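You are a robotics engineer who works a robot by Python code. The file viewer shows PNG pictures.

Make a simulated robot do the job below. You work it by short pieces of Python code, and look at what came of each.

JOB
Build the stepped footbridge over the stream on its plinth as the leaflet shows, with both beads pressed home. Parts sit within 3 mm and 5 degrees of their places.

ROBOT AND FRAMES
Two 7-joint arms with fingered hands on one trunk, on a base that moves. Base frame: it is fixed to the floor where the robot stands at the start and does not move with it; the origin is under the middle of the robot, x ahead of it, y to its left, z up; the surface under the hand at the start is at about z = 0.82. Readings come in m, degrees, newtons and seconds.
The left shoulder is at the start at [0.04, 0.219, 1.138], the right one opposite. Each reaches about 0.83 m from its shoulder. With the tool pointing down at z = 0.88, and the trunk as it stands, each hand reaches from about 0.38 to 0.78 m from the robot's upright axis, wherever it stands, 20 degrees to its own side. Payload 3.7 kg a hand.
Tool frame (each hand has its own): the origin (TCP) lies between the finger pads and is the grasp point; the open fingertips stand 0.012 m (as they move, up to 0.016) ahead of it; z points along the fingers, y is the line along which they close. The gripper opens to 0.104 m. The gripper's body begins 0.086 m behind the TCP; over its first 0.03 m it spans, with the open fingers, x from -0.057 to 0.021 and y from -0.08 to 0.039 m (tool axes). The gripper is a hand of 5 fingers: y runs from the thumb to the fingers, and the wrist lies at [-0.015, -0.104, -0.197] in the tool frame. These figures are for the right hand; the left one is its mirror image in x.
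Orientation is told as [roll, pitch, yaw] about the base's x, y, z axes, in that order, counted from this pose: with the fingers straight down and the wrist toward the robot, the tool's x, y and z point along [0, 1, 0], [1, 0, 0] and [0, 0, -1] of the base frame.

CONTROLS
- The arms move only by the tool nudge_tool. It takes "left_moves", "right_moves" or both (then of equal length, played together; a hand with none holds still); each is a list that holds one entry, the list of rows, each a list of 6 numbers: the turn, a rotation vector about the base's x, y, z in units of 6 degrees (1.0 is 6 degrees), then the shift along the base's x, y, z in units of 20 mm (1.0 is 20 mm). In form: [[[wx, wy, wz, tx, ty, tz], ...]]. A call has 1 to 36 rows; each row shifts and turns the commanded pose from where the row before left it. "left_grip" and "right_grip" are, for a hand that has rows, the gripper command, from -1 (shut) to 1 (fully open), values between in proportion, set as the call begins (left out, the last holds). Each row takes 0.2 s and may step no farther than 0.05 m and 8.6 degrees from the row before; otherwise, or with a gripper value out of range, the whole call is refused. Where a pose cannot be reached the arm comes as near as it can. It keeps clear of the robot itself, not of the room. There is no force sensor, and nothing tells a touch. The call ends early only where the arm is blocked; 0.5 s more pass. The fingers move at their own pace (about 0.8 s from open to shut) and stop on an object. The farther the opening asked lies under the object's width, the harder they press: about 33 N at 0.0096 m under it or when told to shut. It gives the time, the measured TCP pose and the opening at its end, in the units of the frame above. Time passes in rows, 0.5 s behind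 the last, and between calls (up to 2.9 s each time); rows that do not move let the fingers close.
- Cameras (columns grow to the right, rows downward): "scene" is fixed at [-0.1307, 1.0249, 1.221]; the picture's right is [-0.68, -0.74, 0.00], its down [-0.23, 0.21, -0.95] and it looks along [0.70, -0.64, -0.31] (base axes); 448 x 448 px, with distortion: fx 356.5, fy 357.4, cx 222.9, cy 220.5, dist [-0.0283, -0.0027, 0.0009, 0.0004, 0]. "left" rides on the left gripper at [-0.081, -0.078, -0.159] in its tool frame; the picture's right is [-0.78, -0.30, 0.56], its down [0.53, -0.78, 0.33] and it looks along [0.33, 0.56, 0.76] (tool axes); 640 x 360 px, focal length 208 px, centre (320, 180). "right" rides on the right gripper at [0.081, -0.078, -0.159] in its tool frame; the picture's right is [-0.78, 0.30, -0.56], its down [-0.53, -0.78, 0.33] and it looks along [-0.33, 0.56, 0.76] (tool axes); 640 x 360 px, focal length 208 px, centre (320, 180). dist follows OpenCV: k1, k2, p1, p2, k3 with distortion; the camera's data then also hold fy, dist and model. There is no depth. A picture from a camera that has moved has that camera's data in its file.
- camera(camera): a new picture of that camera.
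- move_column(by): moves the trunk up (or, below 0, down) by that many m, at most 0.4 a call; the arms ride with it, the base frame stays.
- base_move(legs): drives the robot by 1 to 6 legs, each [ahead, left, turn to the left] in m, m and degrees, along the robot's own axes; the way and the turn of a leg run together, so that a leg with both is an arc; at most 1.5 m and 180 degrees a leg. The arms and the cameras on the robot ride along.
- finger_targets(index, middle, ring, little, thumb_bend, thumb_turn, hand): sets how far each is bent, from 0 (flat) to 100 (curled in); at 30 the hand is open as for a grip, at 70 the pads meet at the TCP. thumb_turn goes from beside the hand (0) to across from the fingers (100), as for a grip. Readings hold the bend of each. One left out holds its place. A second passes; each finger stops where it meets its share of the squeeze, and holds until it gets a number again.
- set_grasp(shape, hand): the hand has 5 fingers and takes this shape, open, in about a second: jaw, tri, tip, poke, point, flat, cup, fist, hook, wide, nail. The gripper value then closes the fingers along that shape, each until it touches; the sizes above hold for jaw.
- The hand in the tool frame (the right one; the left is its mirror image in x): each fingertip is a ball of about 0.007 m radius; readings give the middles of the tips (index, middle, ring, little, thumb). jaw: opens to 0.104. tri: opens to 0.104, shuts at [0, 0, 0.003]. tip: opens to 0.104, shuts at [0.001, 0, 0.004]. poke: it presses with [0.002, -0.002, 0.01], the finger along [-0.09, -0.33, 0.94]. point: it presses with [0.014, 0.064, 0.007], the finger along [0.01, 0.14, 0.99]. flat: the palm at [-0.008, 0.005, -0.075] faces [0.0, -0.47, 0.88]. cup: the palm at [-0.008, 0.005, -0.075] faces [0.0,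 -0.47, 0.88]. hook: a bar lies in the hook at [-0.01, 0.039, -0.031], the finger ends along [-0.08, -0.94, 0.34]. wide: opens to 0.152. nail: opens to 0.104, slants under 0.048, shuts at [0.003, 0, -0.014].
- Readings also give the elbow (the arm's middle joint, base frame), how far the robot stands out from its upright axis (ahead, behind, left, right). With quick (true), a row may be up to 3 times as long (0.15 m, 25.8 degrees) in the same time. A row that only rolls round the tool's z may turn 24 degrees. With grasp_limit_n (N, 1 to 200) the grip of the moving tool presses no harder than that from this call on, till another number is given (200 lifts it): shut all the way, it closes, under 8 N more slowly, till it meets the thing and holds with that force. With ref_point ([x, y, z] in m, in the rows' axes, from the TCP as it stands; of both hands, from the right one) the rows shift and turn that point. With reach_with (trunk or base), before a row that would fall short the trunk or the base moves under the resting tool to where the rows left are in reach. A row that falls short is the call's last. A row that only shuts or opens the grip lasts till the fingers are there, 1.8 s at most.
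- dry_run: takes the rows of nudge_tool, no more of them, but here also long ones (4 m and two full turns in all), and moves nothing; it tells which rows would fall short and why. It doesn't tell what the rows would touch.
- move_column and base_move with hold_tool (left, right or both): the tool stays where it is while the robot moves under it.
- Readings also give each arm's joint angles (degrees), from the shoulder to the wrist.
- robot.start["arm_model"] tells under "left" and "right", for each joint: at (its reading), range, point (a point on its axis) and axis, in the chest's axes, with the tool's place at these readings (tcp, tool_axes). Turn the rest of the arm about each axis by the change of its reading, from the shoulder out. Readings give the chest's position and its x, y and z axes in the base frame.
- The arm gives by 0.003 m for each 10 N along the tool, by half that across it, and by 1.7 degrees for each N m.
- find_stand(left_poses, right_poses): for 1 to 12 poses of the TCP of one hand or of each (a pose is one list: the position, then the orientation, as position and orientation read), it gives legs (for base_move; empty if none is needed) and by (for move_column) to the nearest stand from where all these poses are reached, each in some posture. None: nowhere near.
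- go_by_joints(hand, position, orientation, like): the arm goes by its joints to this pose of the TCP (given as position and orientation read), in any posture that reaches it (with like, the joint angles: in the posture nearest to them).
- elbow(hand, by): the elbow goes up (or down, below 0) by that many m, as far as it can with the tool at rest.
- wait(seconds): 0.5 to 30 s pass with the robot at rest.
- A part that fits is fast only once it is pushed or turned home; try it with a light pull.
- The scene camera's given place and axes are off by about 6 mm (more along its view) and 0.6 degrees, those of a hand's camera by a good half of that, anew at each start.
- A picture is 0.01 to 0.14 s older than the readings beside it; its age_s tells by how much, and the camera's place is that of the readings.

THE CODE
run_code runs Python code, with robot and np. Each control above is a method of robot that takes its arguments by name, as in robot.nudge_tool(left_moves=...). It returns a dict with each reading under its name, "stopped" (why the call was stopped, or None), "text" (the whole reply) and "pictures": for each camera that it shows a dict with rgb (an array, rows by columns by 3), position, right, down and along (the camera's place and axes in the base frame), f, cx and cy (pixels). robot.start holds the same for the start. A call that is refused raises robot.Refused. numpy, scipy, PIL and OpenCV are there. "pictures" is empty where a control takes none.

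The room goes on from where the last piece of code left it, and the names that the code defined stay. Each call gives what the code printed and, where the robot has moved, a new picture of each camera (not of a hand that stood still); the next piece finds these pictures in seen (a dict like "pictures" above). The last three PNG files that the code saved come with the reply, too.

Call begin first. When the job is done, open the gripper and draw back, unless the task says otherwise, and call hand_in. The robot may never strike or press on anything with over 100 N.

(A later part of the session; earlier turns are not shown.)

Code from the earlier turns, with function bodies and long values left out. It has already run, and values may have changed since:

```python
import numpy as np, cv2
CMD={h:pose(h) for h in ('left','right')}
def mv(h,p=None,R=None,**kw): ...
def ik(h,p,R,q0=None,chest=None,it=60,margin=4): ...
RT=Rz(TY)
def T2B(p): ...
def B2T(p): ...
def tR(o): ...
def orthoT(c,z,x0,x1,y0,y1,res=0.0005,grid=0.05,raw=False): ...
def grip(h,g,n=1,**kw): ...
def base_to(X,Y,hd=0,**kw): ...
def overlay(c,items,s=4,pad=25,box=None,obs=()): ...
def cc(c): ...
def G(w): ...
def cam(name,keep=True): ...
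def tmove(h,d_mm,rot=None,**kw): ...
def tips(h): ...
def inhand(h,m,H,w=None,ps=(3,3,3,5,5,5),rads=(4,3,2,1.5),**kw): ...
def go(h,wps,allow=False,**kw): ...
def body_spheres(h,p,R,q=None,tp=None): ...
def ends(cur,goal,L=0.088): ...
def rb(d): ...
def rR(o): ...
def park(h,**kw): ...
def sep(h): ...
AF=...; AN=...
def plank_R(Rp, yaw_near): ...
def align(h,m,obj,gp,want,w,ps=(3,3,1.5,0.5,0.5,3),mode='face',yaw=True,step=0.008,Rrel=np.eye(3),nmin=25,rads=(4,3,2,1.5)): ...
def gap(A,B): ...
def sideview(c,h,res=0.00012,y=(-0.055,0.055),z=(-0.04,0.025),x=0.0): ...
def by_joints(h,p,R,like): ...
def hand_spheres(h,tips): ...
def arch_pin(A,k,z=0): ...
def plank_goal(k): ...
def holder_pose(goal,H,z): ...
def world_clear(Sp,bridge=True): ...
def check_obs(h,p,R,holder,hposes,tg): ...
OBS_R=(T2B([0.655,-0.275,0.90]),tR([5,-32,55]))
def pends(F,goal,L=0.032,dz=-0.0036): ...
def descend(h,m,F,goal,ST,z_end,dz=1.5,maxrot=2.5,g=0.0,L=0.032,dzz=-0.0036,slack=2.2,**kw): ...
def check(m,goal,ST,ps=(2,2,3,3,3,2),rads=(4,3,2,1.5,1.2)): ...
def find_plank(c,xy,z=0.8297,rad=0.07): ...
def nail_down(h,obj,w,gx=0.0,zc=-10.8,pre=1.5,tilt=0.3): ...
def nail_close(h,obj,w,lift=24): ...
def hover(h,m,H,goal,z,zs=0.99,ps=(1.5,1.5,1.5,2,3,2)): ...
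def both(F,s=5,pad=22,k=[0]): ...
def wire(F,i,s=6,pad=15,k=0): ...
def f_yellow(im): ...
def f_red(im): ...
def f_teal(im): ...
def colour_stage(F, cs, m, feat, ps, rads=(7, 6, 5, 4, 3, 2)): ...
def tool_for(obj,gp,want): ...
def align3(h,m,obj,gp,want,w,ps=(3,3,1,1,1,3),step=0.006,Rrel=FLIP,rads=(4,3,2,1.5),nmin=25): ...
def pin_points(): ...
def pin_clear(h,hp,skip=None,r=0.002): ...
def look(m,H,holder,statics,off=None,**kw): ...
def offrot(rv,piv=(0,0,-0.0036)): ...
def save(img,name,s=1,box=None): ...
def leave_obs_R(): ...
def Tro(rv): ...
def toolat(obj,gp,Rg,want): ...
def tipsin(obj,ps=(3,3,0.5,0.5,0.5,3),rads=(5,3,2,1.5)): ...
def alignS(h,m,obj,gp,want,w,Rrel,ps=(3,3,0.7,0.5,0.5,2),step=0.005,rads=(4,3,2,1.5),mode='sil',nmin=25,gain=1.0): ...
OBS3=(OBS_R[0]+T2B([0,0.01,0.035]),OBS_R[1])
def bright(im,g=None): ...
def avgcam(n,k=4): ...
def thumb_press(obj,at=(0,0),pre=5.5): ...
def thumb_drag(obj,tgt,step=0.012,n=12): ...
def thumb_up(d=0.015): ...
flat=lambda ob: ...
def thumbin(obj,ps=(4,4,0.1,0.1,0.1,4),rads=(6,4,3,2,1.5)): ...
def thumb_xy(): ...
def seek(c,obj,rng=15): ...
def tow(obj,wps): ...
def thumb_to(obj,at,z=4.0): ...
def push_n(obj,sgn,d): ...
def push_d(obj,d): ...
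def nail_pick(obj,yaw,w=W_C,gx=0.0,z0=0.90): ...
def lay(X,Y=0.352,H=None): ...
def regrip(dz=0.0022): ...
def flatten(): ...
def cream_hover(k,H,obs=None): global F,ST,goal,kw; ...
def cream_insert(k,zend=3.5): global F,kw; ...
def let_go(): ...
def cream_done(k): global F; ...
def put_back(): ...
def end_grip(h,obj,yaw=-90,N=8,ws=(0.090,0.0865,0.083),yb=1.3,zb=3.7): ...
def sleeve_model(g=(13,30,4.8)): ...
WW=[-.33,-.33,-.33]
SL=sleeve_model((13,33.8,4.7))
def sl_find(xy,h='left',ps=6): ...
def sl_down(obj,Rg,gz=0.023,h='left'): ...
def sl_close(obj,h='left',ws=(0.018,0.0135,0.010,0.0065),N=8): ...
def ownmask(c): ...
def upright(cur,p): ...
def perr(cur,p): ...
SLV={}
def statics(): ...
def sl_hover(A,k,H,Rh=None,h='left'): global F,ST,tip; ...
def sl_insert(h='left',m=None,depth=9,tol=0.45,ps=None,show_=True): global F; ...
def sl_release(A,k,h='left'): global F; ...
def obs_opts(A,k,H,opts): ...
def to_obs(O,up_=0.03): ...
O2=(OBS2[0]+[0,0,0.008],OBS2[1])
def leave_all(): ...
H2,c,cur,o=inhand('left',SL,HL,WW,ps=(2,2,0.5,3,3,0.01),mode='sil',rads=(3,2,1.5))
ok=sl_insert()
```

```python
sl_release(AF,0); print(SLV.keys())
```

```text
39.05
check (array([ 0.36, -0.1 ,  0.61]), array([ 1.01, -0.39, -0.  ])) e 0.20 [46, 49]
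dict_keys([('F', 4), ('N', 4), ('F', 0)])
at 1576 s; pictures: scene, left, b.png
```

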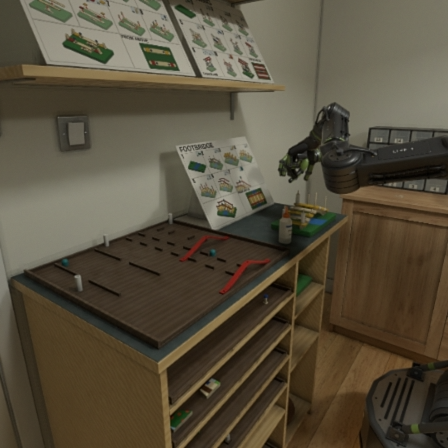

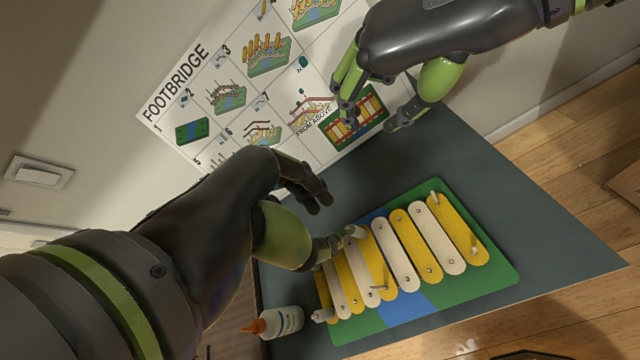

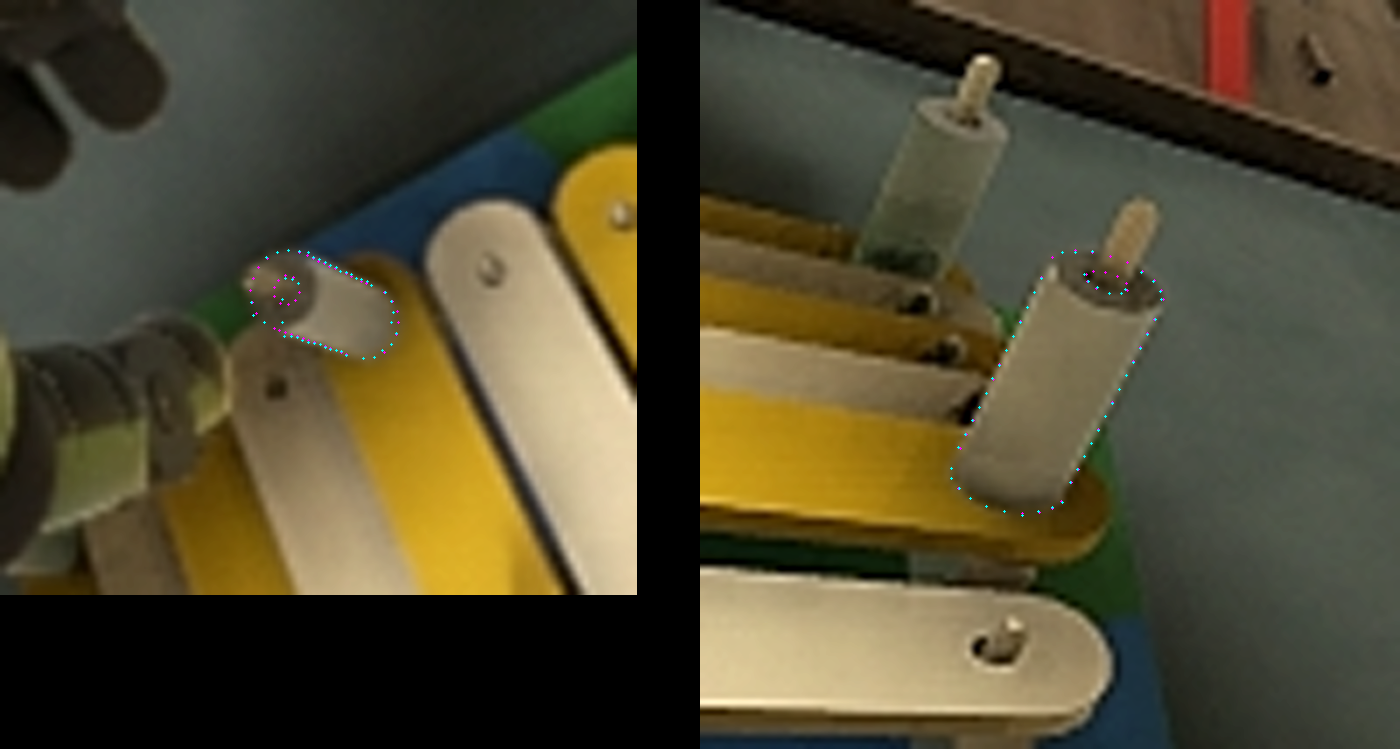

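```python
leave_all()
base_to(0.07,0.34,0)
def reach(h,xy,Rg,zs=(0.95,0.895,0.85)):
    for z in zs:
        p=T2B([*xy,z]); q,e=ik(h,p,Rg); Sp=body_spheres(h,p,Rg,q); wc=world_clear(Sp); print(np.round(q),round(e,4),{k:round(float(v),3) for k,v in wc.items() if v<0.15})
Rg=tR([0,0,0]); xy=[0.750,0.640]; reach('left',xy,Rg)
```

```text
right t=1580.9 [ 0.5574 -0.2344  1.0802] [-0.1  0.  31.2] err mm [-2.6  2.2  0.2] deg [-0.1 -0.1 -0.1] w 0.026
left t=1582.8 [0.4958 0.1782 1.0603] [-0.3 -0.5 11.3] err mm [-1.5 -1.   0.3] deg [-0.2 -0.5 -0. ] w 0.0229
base (array([0.0694, 0.3456]), -0.40000000000000036) t 1585.8 [0.577, 0.359, 0.496, 0.544]
[ 72.  35. -51.  63.  51. -72.  19.] 0.0001 {'table': 0.117, 'tray': 0.074, 'wall': 0.144, 'shelf': 0.047}
[ 67.  35. -52.  62.  50. -66.  20.] 0.0 {'table': 0.062, 'tray': 0.019, 'wall': 0.144, 'shelf': 0.089}
[ 63.  34. -53.  60.  49. -60.  20.] 0.0 {'table': 0.017, 'tray': -0.026, 'wall': 0.144, 'shelf': 0.129}
at 1586 s; pictures: scene, right, left
```

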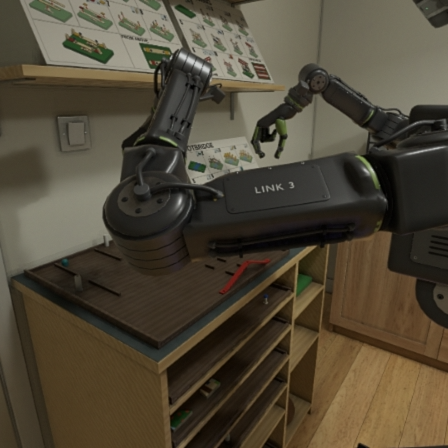

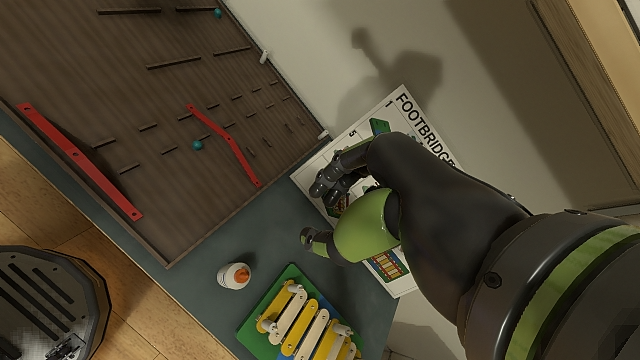

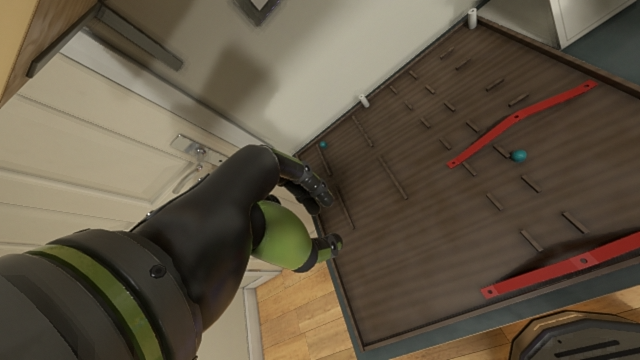

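```python
grip('left',G(0.026),n=2,grasp_limit_n=200)
go('left',[(T2B([0.62,0.60,0.92]),Rg),(T2B([*xy,0.905]),Rg),(T2B([*xy,0.895]),Rg)],step=0.03)
obj=sl_find(xy); obj=sl_down(obj,Rg)
```

```text
left t=1589.8 [0.6077 0.7783 0.8952] [ 0.   0.1 11.8] err mm [1.7 0.6 0.2] deg [-0.   0.1  0.2] w 0.0243
sleeve [753.  634.8 826. ] 56 0.1
 seen [-1.1 -1.4 32.4] [-0.  0.  0.] e 0.12 n 54 [752.3 634.6 826. ]
 seen [-0.4  1.4 16.5] [0.  0.  0.1] e 0.15 n 56 [751.8 634.7 826. ]
 seen [-0.4  1.5  4.2] [-0.1  0.1  0.2] e 0.09 n 56 [751.2 636.1 826. ]
at 1592 s; pictures: scene, left, a.png
```

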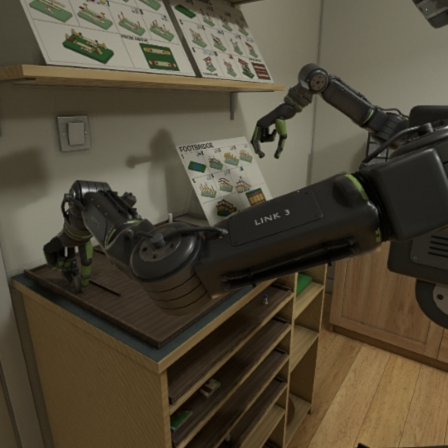

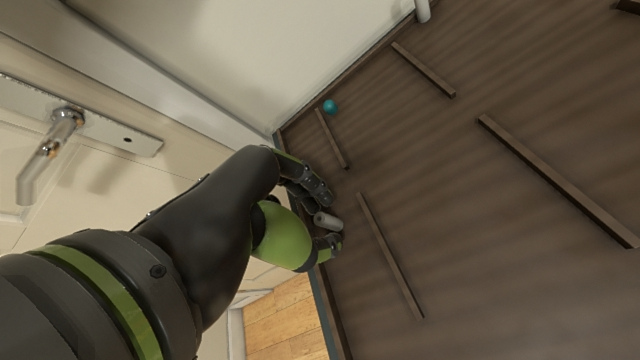

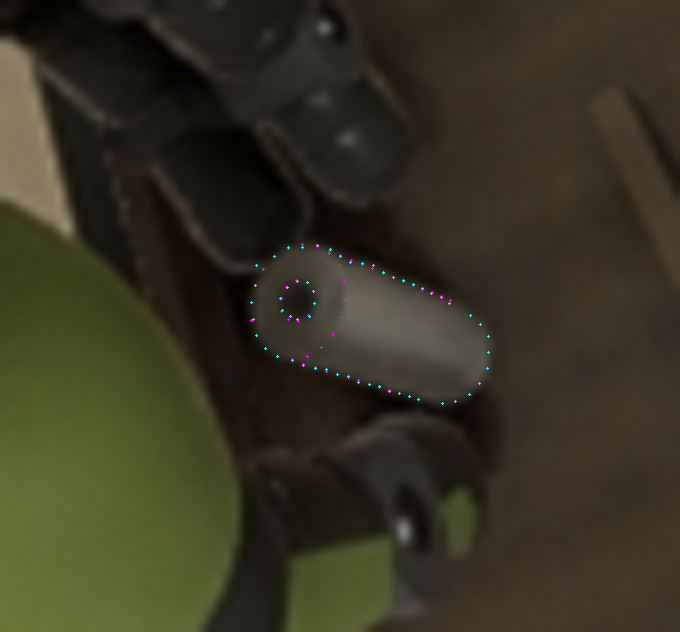

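```python
HL=sl_close(obj)
assert sep('left')>17.5
mv('left',np.r_[CMD['left'][0][:2],0.91],step=0.01,quiet=True); go('left',[(T2B([0.60,0.58,0.93]),Rg)],step=0.025); park('left')
H2,c,cur,o=inhand('left',SL,HL,WW,ps=(2,2,0.5,3,3,0.01),mode='sil',rads=(3,2,1.5)); print(sep('left'))
```

```text
0.018 33.5 [[-9.0, 16.1, 4.5], [8.4, 16.5, 4.3], [-0.4, -17.2, 2.7]]
0.0135 23.4 [[-8.9, 11.6, 4.3], [9.4, 13.9, 3.1], [-0.1, -10.6, 2.8]]
0.01 22.0 [[-8.9, 10.9, 4.3], [8.3, 9.6, 2.7], [-1.7, -11.8, 2.3]]
0.0065 19.4 [[-7.8, 9.5, 3.6], [8.1, 9.3, 4.2], [0.2, -10.0, 2.1]]
(array([749.9, 635.2, 826. ]), array([2.8, 3.4, 0.1])) 41 0.18025660792336876
in hand [-2.7  2.1 26. ] shift [-2.1  1.2  0.1] rot [-4.7 -3.9  0. ] e 0.16 n 42
(array([752. , 633.1, 841.4]), array([-1.1, -1.4,  0. ])) 20.85 [[-9.3, 10.8, 3.9], [8.1, 9.3, 4.2], [-0.7, -10.8, 3.1]]
left t=1602.2 [0.472  0.692  0.9293] [ 0.  -0.1 11.8] err mm [ 0.9  3.2 -0.7] deg [ 0.  -0.1  0.2] w 0.0051
left t=1604.2 [0.47   0.6514 1.0578] [-0.1  0.  11.2] err mm [ 0.2  1.6 -2.2] deg [-0.1 -0.  -0. ] w 0.0051
in hand [ 0.4  2.2 26. ] shift [3.  0.1 0. ] rot [ 0.2  7.6 -0. ] e 0.16 n 40
20.0
at 1604 s; pictures: scene, left, a.png
```

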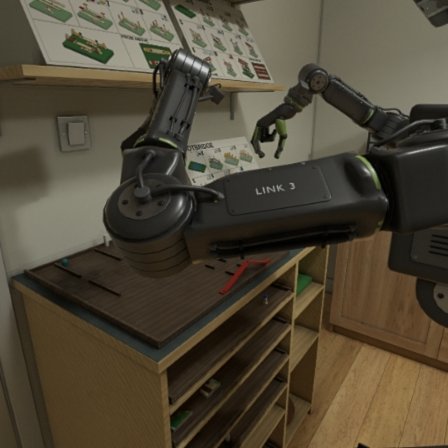

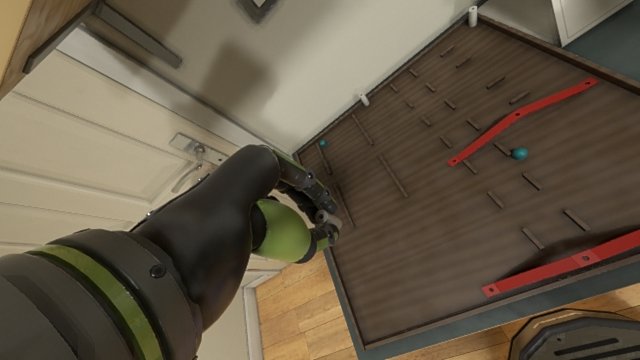

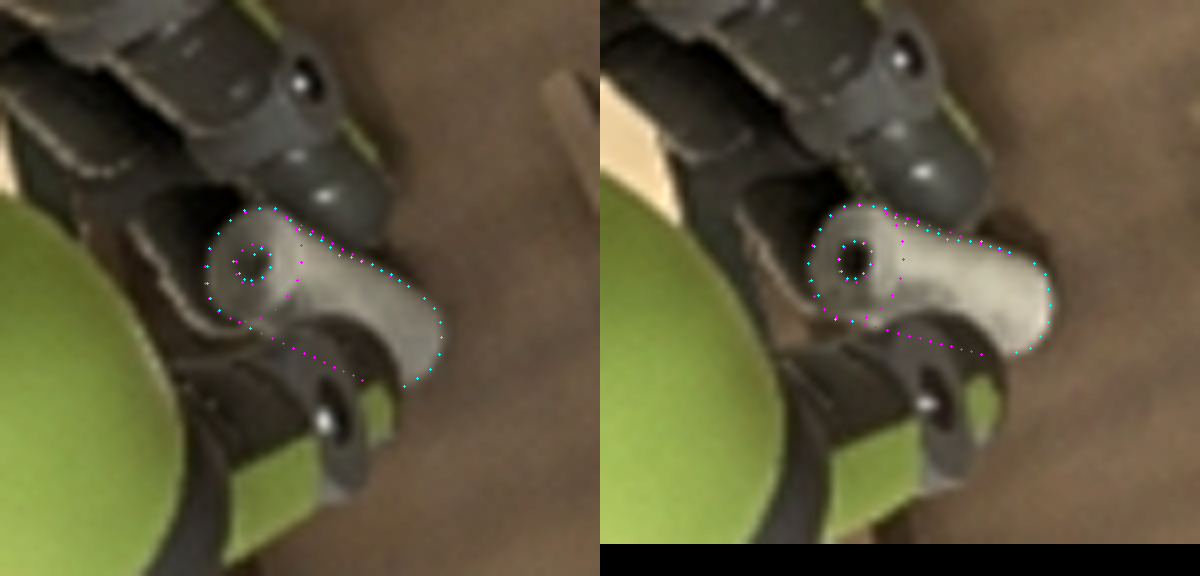

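```python
base_to(0,-0.12,0)
H2,c,cur,o=inhand('left',SL,H2,WW,ps=(2,2,0.5,4,4,0.01),mode='sil',rads=(3,2,1.5)); print(sep('left'))
to_obs(O2)
sl_hover(AN,0,H2)
```

```text
base (array([-0.0003, -0.1065]), -0.5) t 1607.2 [0.569, 0.358, 0.5, 0.542]
in hand [ 0.4  2.2 26. ] shift [0.  0.  0.1] rot [ 0.1  0.  -0. ] e 0.17 n 38
20.0
right t=1611.2 [ 0.6768 -0.0441  0.9569] [  4.1 -37.7  67.7] err mm [-0.  -4.4 -1.1] deg [-0.2  0.2  0.2] w 0.026
 hand shift [0.4 0.8 1.7] [ 0.5 -0.6 -0. ] e 0.20 [44, 28]
 hand shift [0.  0.1 0.1] [-0.1 -0.1  0. ] e 0.20 [43, 28]
(array([ 3.51, -0.61, 14.01]), array([0.6, 0.5])) 20.0
at 1614 s; pictures: scene, right, left, a.png
```

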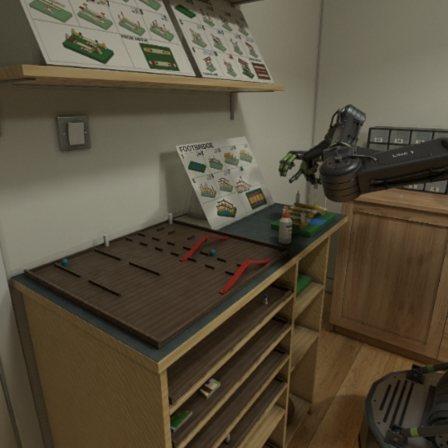

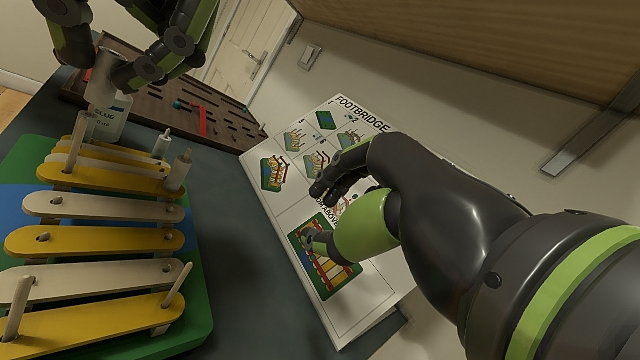

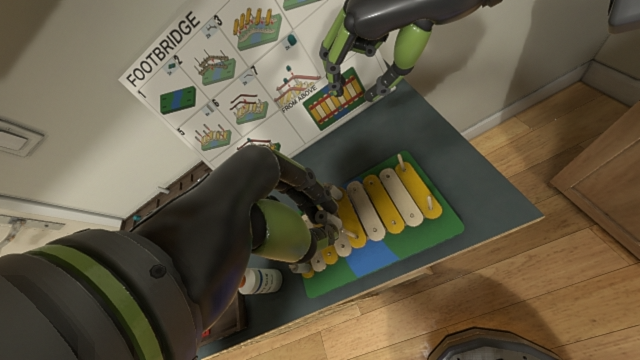

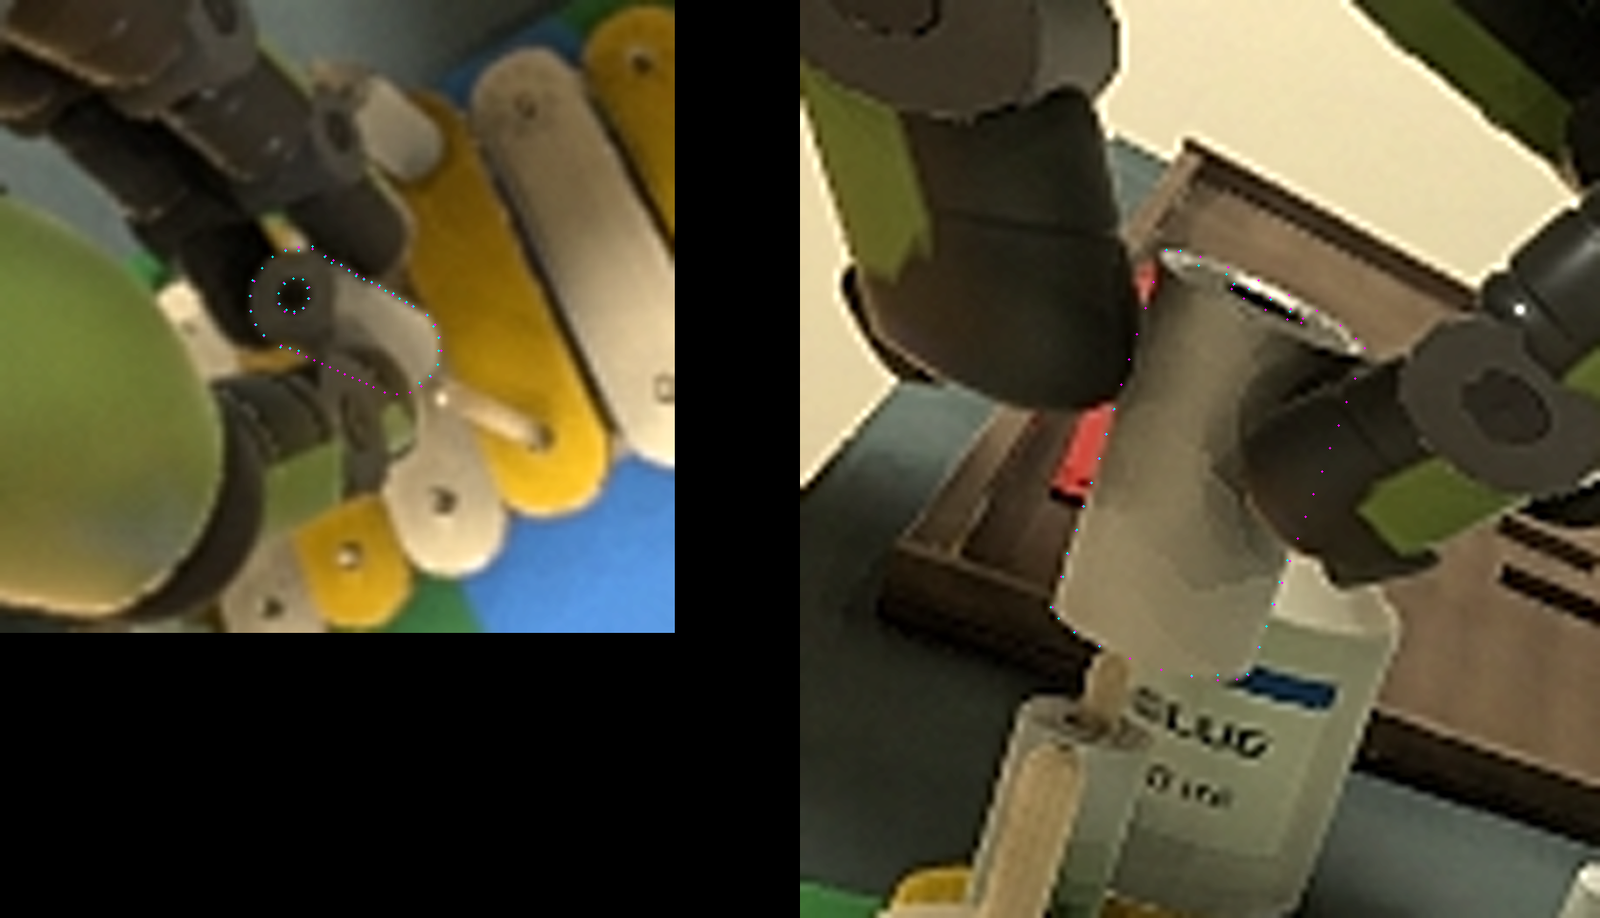

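```python
ok=sl_insert(); print(ok)
```

```text
[ 0.18 -0.72  5.34] [ 0.  -0.2] (array([-0.1, -0.1, -0.5]), array([-0.2,  0.4,  0. ])) 42 27
   [-0.56  0.05  0.81] [-0.   0.1] (array([0. , 0.1, 0.3]), array([ 0. , -0.3,  0. ])) 44 30
   [-0.16  0.46  1.52] [0.2 0.1] (array([0.1, 0. , 0.2]), array([ 0.2, -0.1,  0. ])) 43 30
   [-0.4  -0.28  2.38] [0.2 0.1] (array([-0. , -0.1, -0.1]), array([0. , 0.1, 0. ])) 42 33
  down [-0.13 -0.98  2.23] [0.4 0.3] slip [-0.1 -0.1 -0.1] lag 1.4
  down [-0.47 -1.16  0.94] [-0.1 -0.1] slip [-0.  -0.  -0.3] lag 1.6
  down [-0.01 -1.06 -0.91] [0.2 0. ] slip [-0.1 -0.1 -0.2] lag 1.2
  down [ 0.51 -0.27 -2.67] [0.4 0.2] slip [-0.1 -0.2 -0.1] lag 1.0
  down [ 0.15  0.15 -4.54] [-0.2  0. ] slip [-0.1  0.  -0.2] lag 0.6
  down [ 0.14  0.14 -5.41] [0.3 0.4] slip [-0.2 -0.2 -0.1] lag 1.2
  down [ 0.1   0.11 -7.46] [0.4 0.6] slip [-0.3 -0.2 -0.1] lag 0.7
  down [ 0.11 -0.09 -9.08] [1.5 1.8] slip [-0.7 -0.6  0.1] lag 0.5
True
at 1622 s; pictures: scene, left, a.png
```

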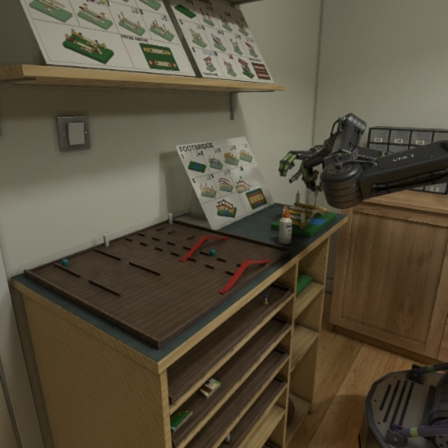

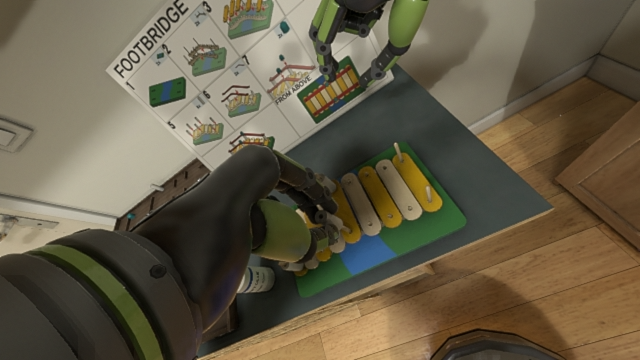

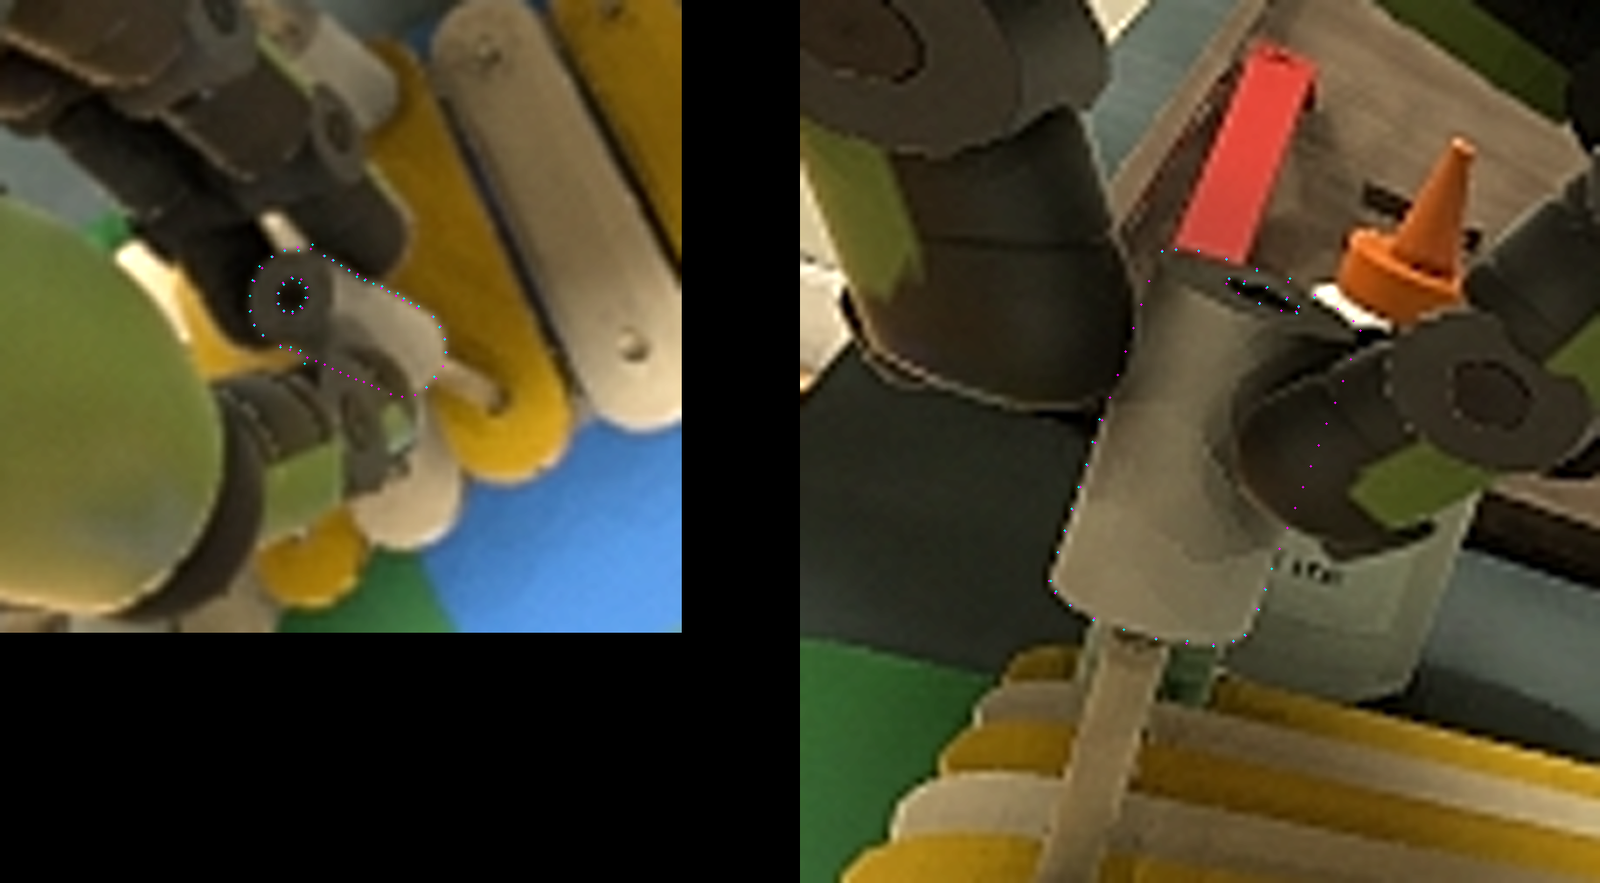

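```python
sl_release(AN,0); print(SLV.keys())
leave_all()
base_to(0.02,0.12,0); base_to(0.02,0.15,-28)
```

```text
39.35
check (array([0.17, 0.19, 0.34]), array([0.65, 0.19, 0.  ])) e 0.20 [48, 48]
dict_keys([('F', 4), ('N', 4), ('F', 0), ('N', 0)])
right t=1628.2 [ 0.557  -0.2292  1.0797] [ 0.3  0.1 31. ] err mm [ 2.9 -5.1 -0.3] deg [ 0.2  0.2 -0.1] w 0.026
left t=1630.2 [0.4942 0.1919 1.0592] [-0.   0.1 11.2] err mm [ 1.3  0.  -0.8] deg [-0.   0.1  0.1] w 0.0235
base (array([0.0188, 0.1166]), -0.40000000000000036) t 1632.6 [0.579, 0.355, 0.508, 0.548]
base (array([0.0206, 0.1528]), -27.9) t 1635.3 [0.578, 0.355, 0.509, 0.547]
at 1635 s; pictures: scene, right, left, b.png
```

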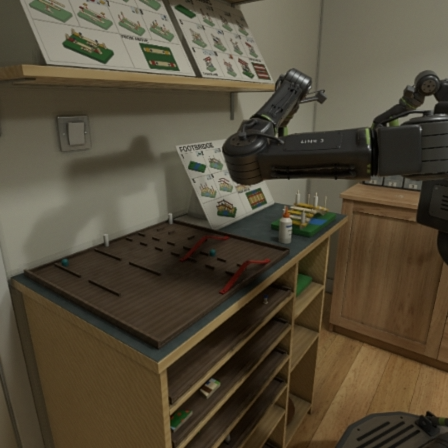

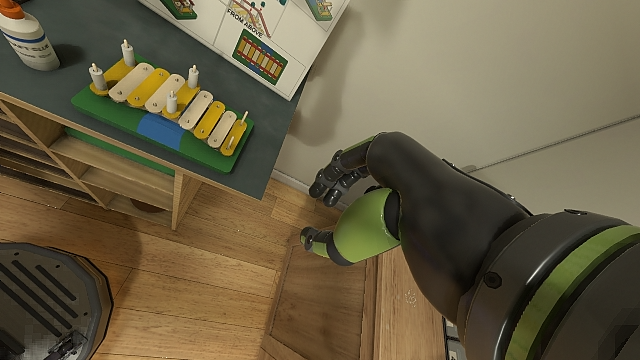

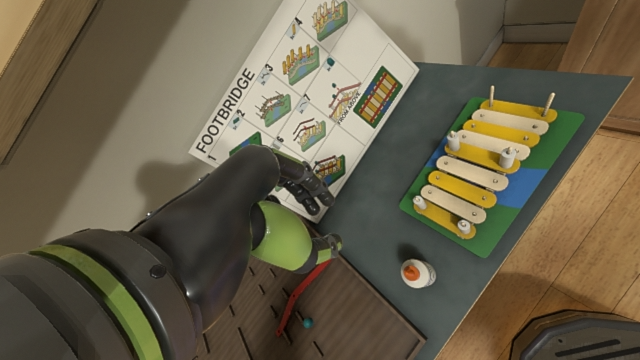

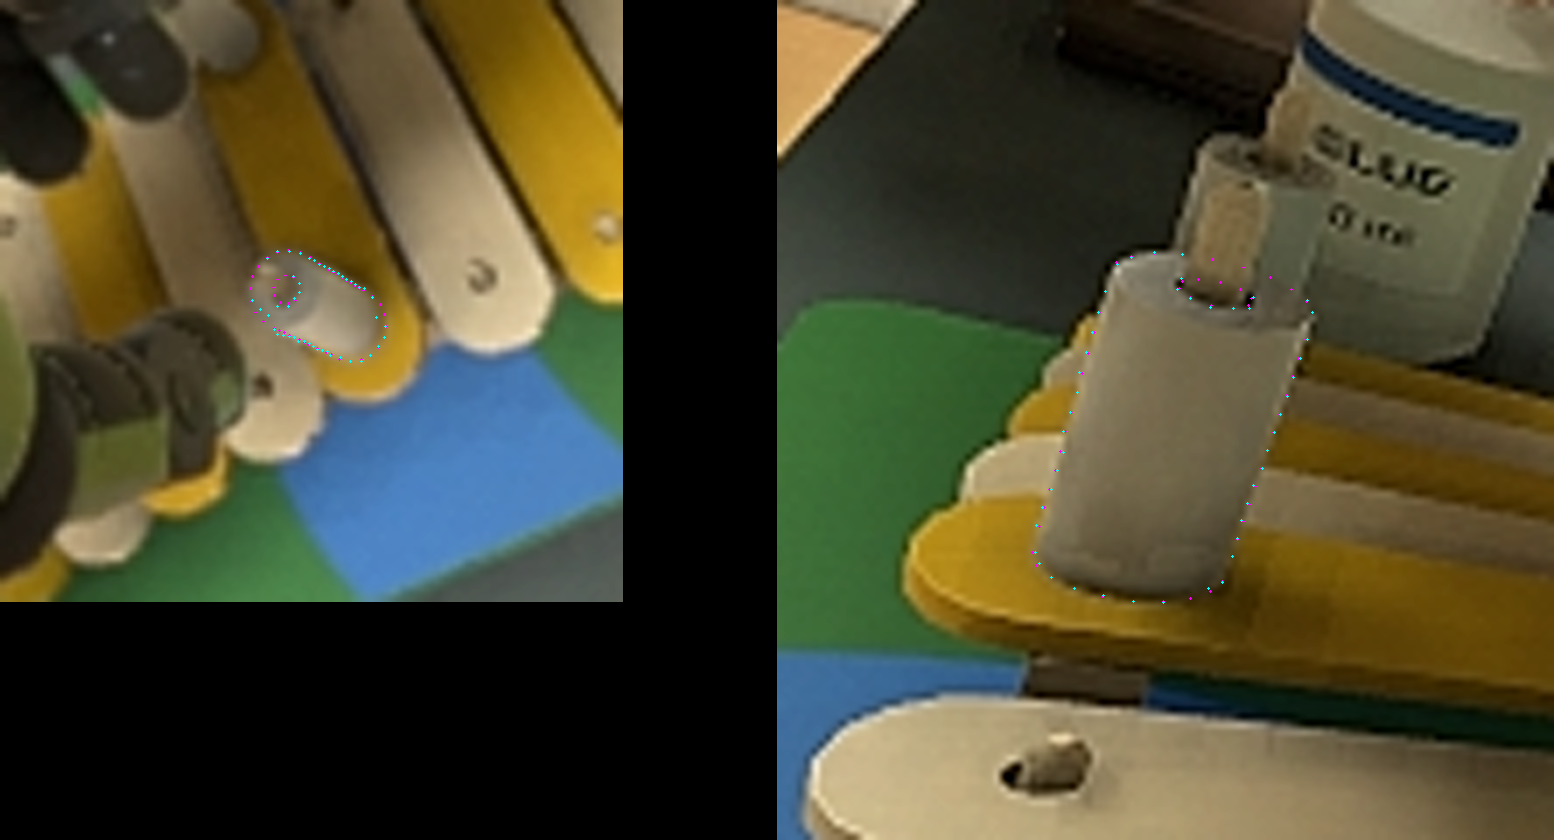

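```python
go('left',[(rb([0.50,0.22,1.0]),rR([0,0,20]))],step=0.03)
base_to(0.10,0.29,-28)
grip('left',G(0.026),n=2,grasp_limit_n=200)
for xy in ([0.912,0.446],[0.905,0.193]):
    for o in ([0,-10,0],[0,-15,0],[0,-20,0],[0,-25,0],[0,-15,-20],[0,-20,-20]):
        print(xy,o); reach('left',xy,tR(o),zs=(0.90,0.85))
```

```text
left t=1636.4 [0.5308 0.2219 1.0002] [-0.2 -0.1  3.8] err mm [-0.3 -2.7  0.2] deg [-0.2 -0.1  0.1] w 0.0235
base (array([0.0977, 0.2849]), -27.700000000000003) t 1638.3 [0.561, 0.36, 0.509, 0.545]
[0.912, 0.446] [0, -10, 0]
[ 65.  55. -57.  63.  44. -55.  39.] 0.0 {'table': 0.063, 'tray': 0.02, 'wall': -0.011, 'shelf': 0.083}
[ 61.  53. -59.  59.  43. -48.  42.] 0.0001 {'table': 0.013, 'tray': -0.03, 'wall': -0.011, 'shelf': 0.123}
[0.912, 0.446] [0, -15, 0]
[ 62.  57. -58.  68.  39. -51.  46.] 0.0 {'table': 0.062, 'tray': 0.019, 'wall': -0.006, 'shelf': 0.094}
[ 58.  55. -60.  64.  36. -45.  50.] 0.0 {'table': 0.012, 'tray': -0.031, 'wall': -0.006, 'shelf': 0.135}
[0.912, 0.446] [0, -20, 0]
[ 60.  59. -59.  72.  32. -47.  54.] 0.0 {'table': 0.06, 'tray': 0.017, 'wall': -0.005, 'shelf': 0.107}
[ 56.  57. -60.  68.  27. -42.  59.] 0.0 {'table': 0.01, 'tray': -0.033, 'wall': -0.005, 'shelf': 0.148}
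[0.912, 0.446] [0, -25, 0]
[ 57.  60. -59.  75.  23. -45.  62.] 0.0 {'table': 0.058, 'tray': 0.015, 'wall': -0.003, 'shelf': 0.121}
[ 53.  58. -61.  71.  17. -40.  68.] 0.0 {'table': 0.008, 'tray': -0.035, 'wall': -0.003}
[0.912, 0.446] [0, -15, -20]
[ 62.  59. -57.  61.  67. -39.   8.] 0.0 {'table': 0.062, 'tray': 0.019, 'wall': -0.013, 'shelf': 0.093}
[ 59.  58. -60.  57.  69. -32.   8.] 0.0 {'table': 0.012, 'tray': -0.031, 'wall': -0.013, 'shelf': 0.131}
[0.912, 0.446] [0, -20, -20]
[ 60.  62. -59.  65.  64. -32.  14.] 0.0001 {'table': 0.06, 'tray': 0.017, 'wall': -0.008, 'shelf': 0.105}
[ 58.  60. -64.  61.  65. -24.  15.] 0.0 {'table': 0.01, 'tray': -0.033, 'wall': -0.008, 'shelf': 0.142}
[0.905, 0.193] [0, -10, 0]
[ 77.  18. -65.  37.  30. -59.  52.] 0.0 {'table': 0.063, 'tray': 0.02, 'leaflet': -0.002, 'wall': -0.004, 'shelf': 0.081}
[ 73.  16. -66.  31.  29. -53.  54.] 0.0001 {'table': 0.013, 'tray': -0.03, 'leaflet': -0.002, 'wall': -0.004, 'shelf': 0.12}
[0.905, 0.193] [0, -15, 0]
[ 74.  21. -66.  45.  24. -59.  59.] 0.0001 {'table': 0.062, 'tray': 0.019, 'leaflet': -0.002, 'wall': 0.001, 'shelf': 0.093}
[ 71.  19. -67.  39.  22. -53.  62.] 0.0003 {'table': 0.012, 'tray': -0.03, 'leaflet': -0.002, 'wall': 0.001, 'shelf': 0.134}
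[0.905, 0.193] [0, -20, 0]
[ 72.  23. -67.  50.  18. -59.  65.] 0.0 {'table': 0.06, 'tray': 0.017, 'leaflet': -0.002, 'wall': 0.002, 'shelf': 0.107}
[ 69.  21. -68.  45.  15. -53.  69.] 0.0001 {'table': 0.01, 'tray': -0.03, 'leaflet': -0.002, 'wall': 0.002, 'shelf': 0.149}
[0.905, 0.193] [0, -25, 0]
[ 70.  25. -68.  54.  11. -58.  71.] 0.0 {'table': 0.058, 'tray': 0.015, 'leaflet': -0.002, 'wall': 0.004, 'shelf': 0.122}
[ 67.  22. -70.  49.   7. -53.  76.] 0.0001 {'table': 0.008, 'tray': -0.031, 'bottle': 0.148, 'bridge': 0.143, 'leaflet': -0.002, 'wall': 0.004}
[0.905, 0.193] [0, -15, -20]
[ 72.  28. -63.  49.  40. -46.  34.] 0.0001 {'table': 0.062, 'tray': 0.019, 'leaflet': 0.002, 'wall': -0.006, 'shelf': 0.094}
[ 69.  26. -65.  44.  39. -40.  35.] 0.0 {'table': 0.012, 'tray': -0.031, 'leaflet': 0.002, 'wall': -0.006, 'shelf': 0.134}
[0.905, 0.193] [0, -20, -20]
[ 70.  31. -64.  54.  33. -43.  42.] 0.0001 {'table': 0.06, 'tray': 0.017, 'leaflet': 0.003, 'wall': -0.001, 'shelf': 0.107}
[ 67.  29. -66.  49.  30. -37.  44.] 0.0 {'table': 0.01, 'tray': -0.033, 'leaflet': 0.003, 'wall': -0.001, 'shelf': 0.147}
at 1639 s; pictures: scene, right, left
```

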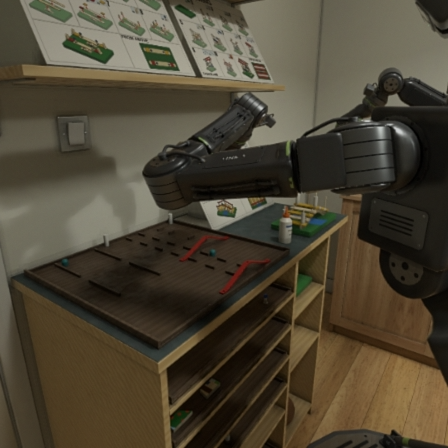

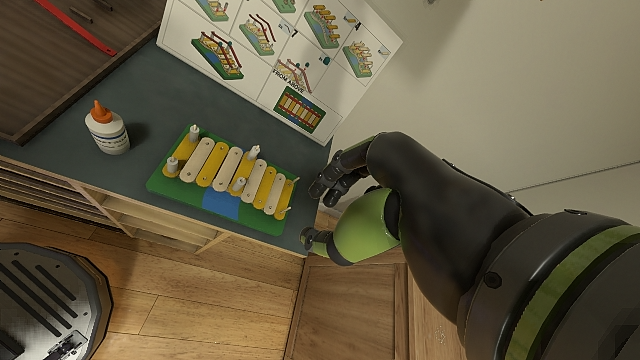

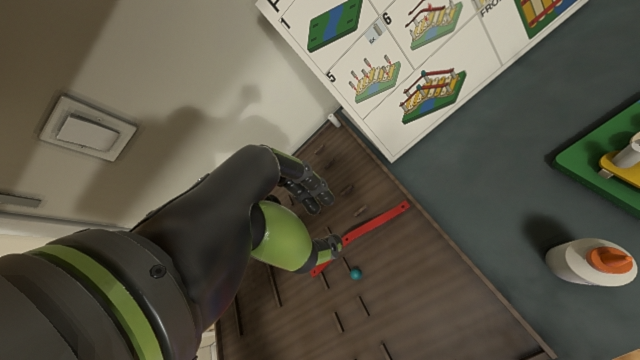

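```python
Rg=tR([0,-20,0]); xy=[0.912,0.446]
go('left',[(T2B([0.68,0.40,0.93]),tR([0,-10,0])),(T2B([0.80,0.446,0.90]),Rg),(T2B([0.855,0.446,0.89]),Rg)],step=0.025)
obj=sl_find(xy)
c=cam('left'); cA=c
save(bright(overlay(cc(c),[(SL,*obj)],6,pad=60),1.3),'a.png')
save(orthoT(c,0.8215,0.86,0.98,0.30,0.52,res=0.0002),'b.png')
```

```text
left t=1643.2 [0.747  0.6079 0.8889] [ -0.1 -19.8  11.4] err mm [-0.9 -0.9 -1.1] deg [-0.1  0.2 -0.2] w 0.0242
sleeve [917.7 436.8 826. ] 53 0.14
at 1643 s; pictures: scene, left, a.png, b.png
```

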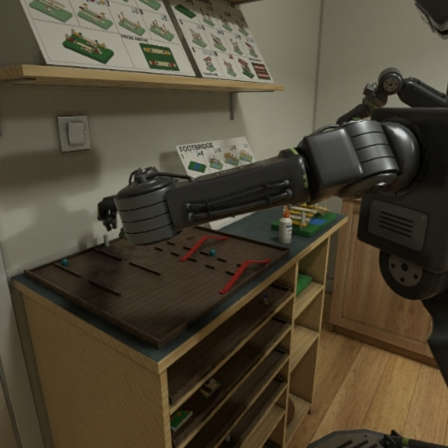

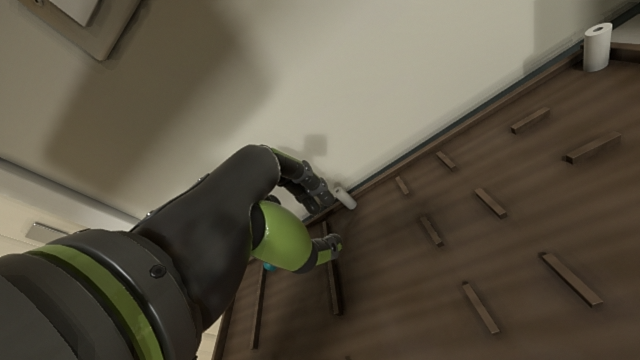

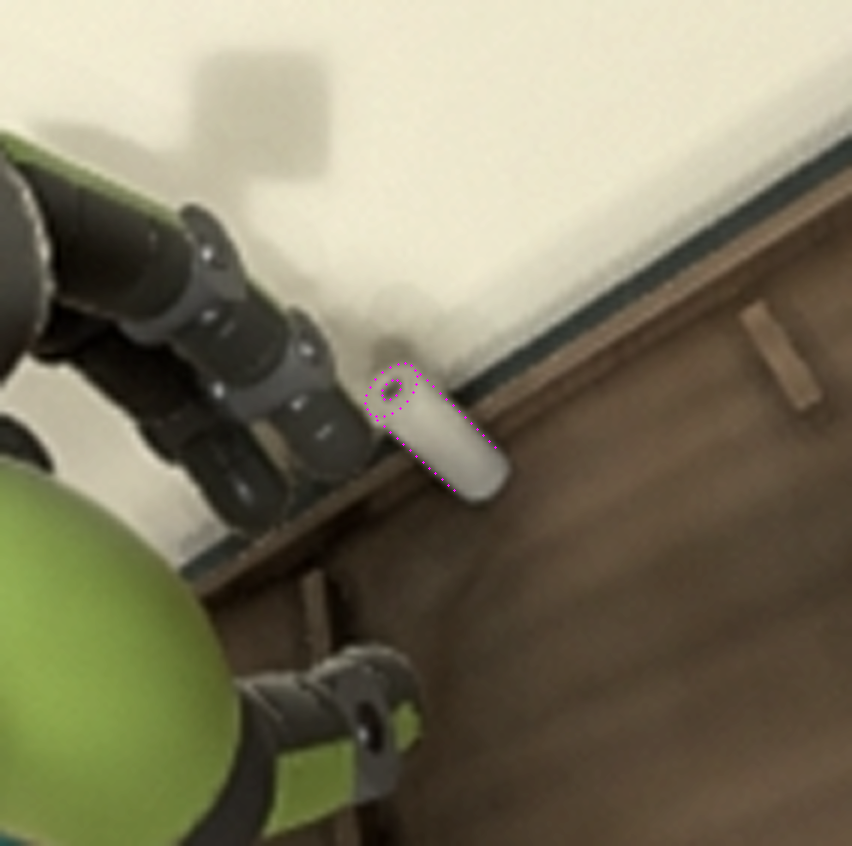

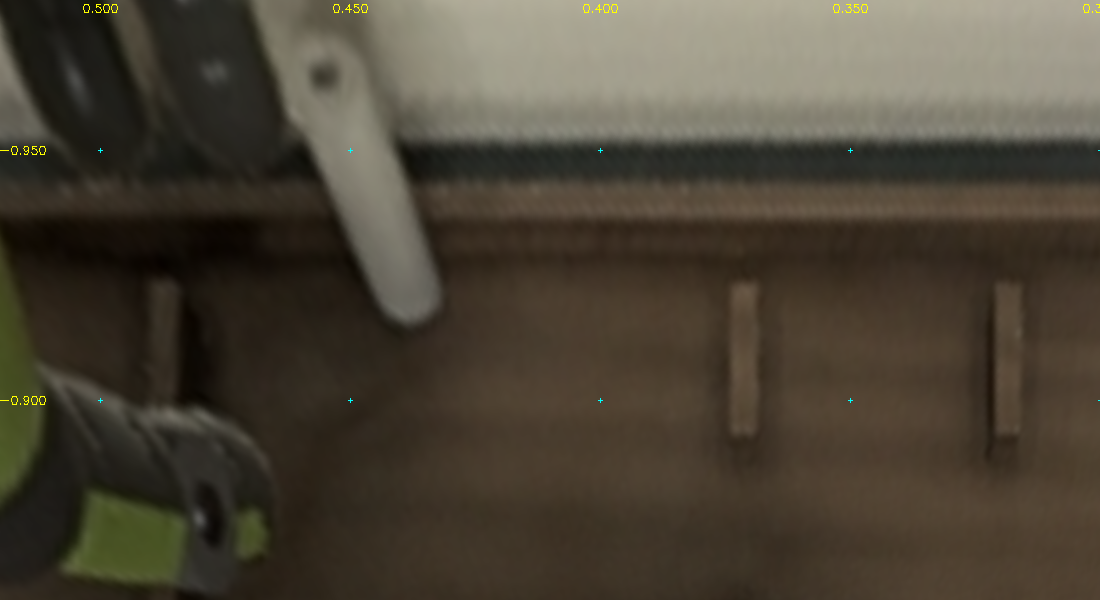

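```python
grip('left',G(0.021),n=2,grasp_limit_n=200); print(tips('left'),sep('left'))
gp=np.array([0,0,0.022])
for pit in (-15,-20,-25):
    Rg_=tR([0,pit,0]); P_=toolat(obj,gp,Rg_,np.array([0,2.0,3.7])); Sp=body_spheres('left',P_,Rg_); X=B2T(Sp[:,:3])[:,0]+Sp[:,3]; print(pit,np.round(B2T(P_),4),round(0.952-X.max(),4),np.round(Rg_.T@(Sp[X.argmax(),:3]-P_)*1000),Sp[X.argmax(),3])
```

```text
[[-8.0, 18.6, 4.5], [8.7, 18.1, 4.1], [0.1, -15.2, 1.9]] 33.55
-15 [0.9148 0.4368 0.8511] 0.0036 [ -9.  36. -40.] 0.009
-20 [0.9145 0.4368 0.8508] 0.0064 [ -8.  29. -12.] 0.008
-25 [0.9143 0.4368 0.8505] 0.0086 [ -8.  29. -12.] 0.008
at 1644 s; pictures: scene, left
```

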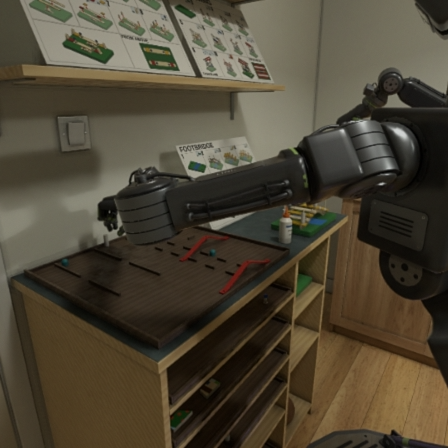

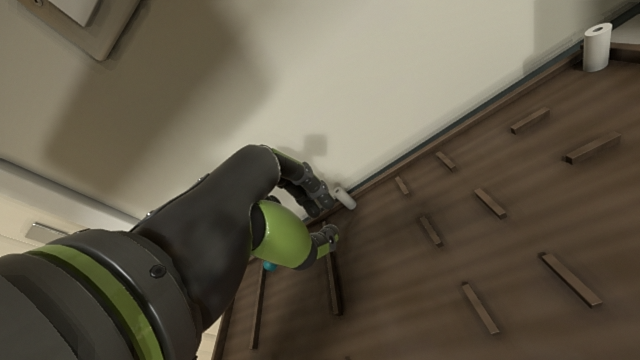

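```python
def sl_down2(obj,Rg,gz=0.022,h='left',want=(0,2.0,3.7),back=0.005):
    gp=np.array([0,0,gz]); want=np.array(want,float); Rrel=obj[1].T@Rg; ps=(3,3,0.1,0.1,0.1,0.01)
    P_=toolat(obj,gp,Rg,want); go(h,[(P_+[0,0,0.032]-RT[:,0]*back,Rg)],step=0.012,quiet=True)
    for dz in (28,18,8,0):
        obj,c,o,t=alignS(h,SL,obj,gp,None,WW,Rrel,ps=ps,nmin=14); e=t[0]*1000-want-Rg.T@[0,0,-dz]; tmove(h,e,step=0.005,quiet=True)
    for i in range(4):
        obj,c,o,t=alignS(h,SL,obj,gp,None,WW,Rrel,ps=ps,nmin=14); e=t[0]*1000-want
        if np.abs(e*[1,0.8,0.4]).max()<0.6: break
        tmove(h,e*0.7,step=0.003,quiet=True)
    save(overlay(cc(c),[(SL,*obj)],8,obs=[o],pad=30),'a.png'); return obj
obj=sl_down2(obj,Rg)
```

```text
seen [ 2.3 -3.  34.2] [-0.3  0.2 -0.3] e 0.17 n 39 [919.5 437.6 826. ]
 seen [-0.7 -8.4 29.1] [-0.2  0.2 -0.2] e 0.12 n 38 [918.5 436.4 826. ]
 seen [-0.3 -5.4 21.9] [-0.2  0.2 -0.1] e 0.15 n 35 [918.3 436.9 826. ]
 seen [ 0.4 -0.9 12. ] [-0.2  0.1 -0. ] e 0.15 n 39 [919.1 438.4 826. ]
 seen [0.5 3.  4.3] [-0.3  0.1 -0.3] e 0.17 n 46 [918.1 437.5 826. ]
 seen [-1.   1.7  2.4] [-0.3  0.2 -0.2] e 0.10 n 45 [918.3 436.  826. ]
 seen [0.8 2.6 3.6] [-0.2  0.1 -0. ] e 0.09 n 44 [917.1 435.7 826. ]
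 seen [-0.3  2.3  2.2] [-0.3  0.2 -0.2] e 0.10 n 44 [916.8 436.9 826. ]
at 1651 s; pictures: scene, left, a.png
```

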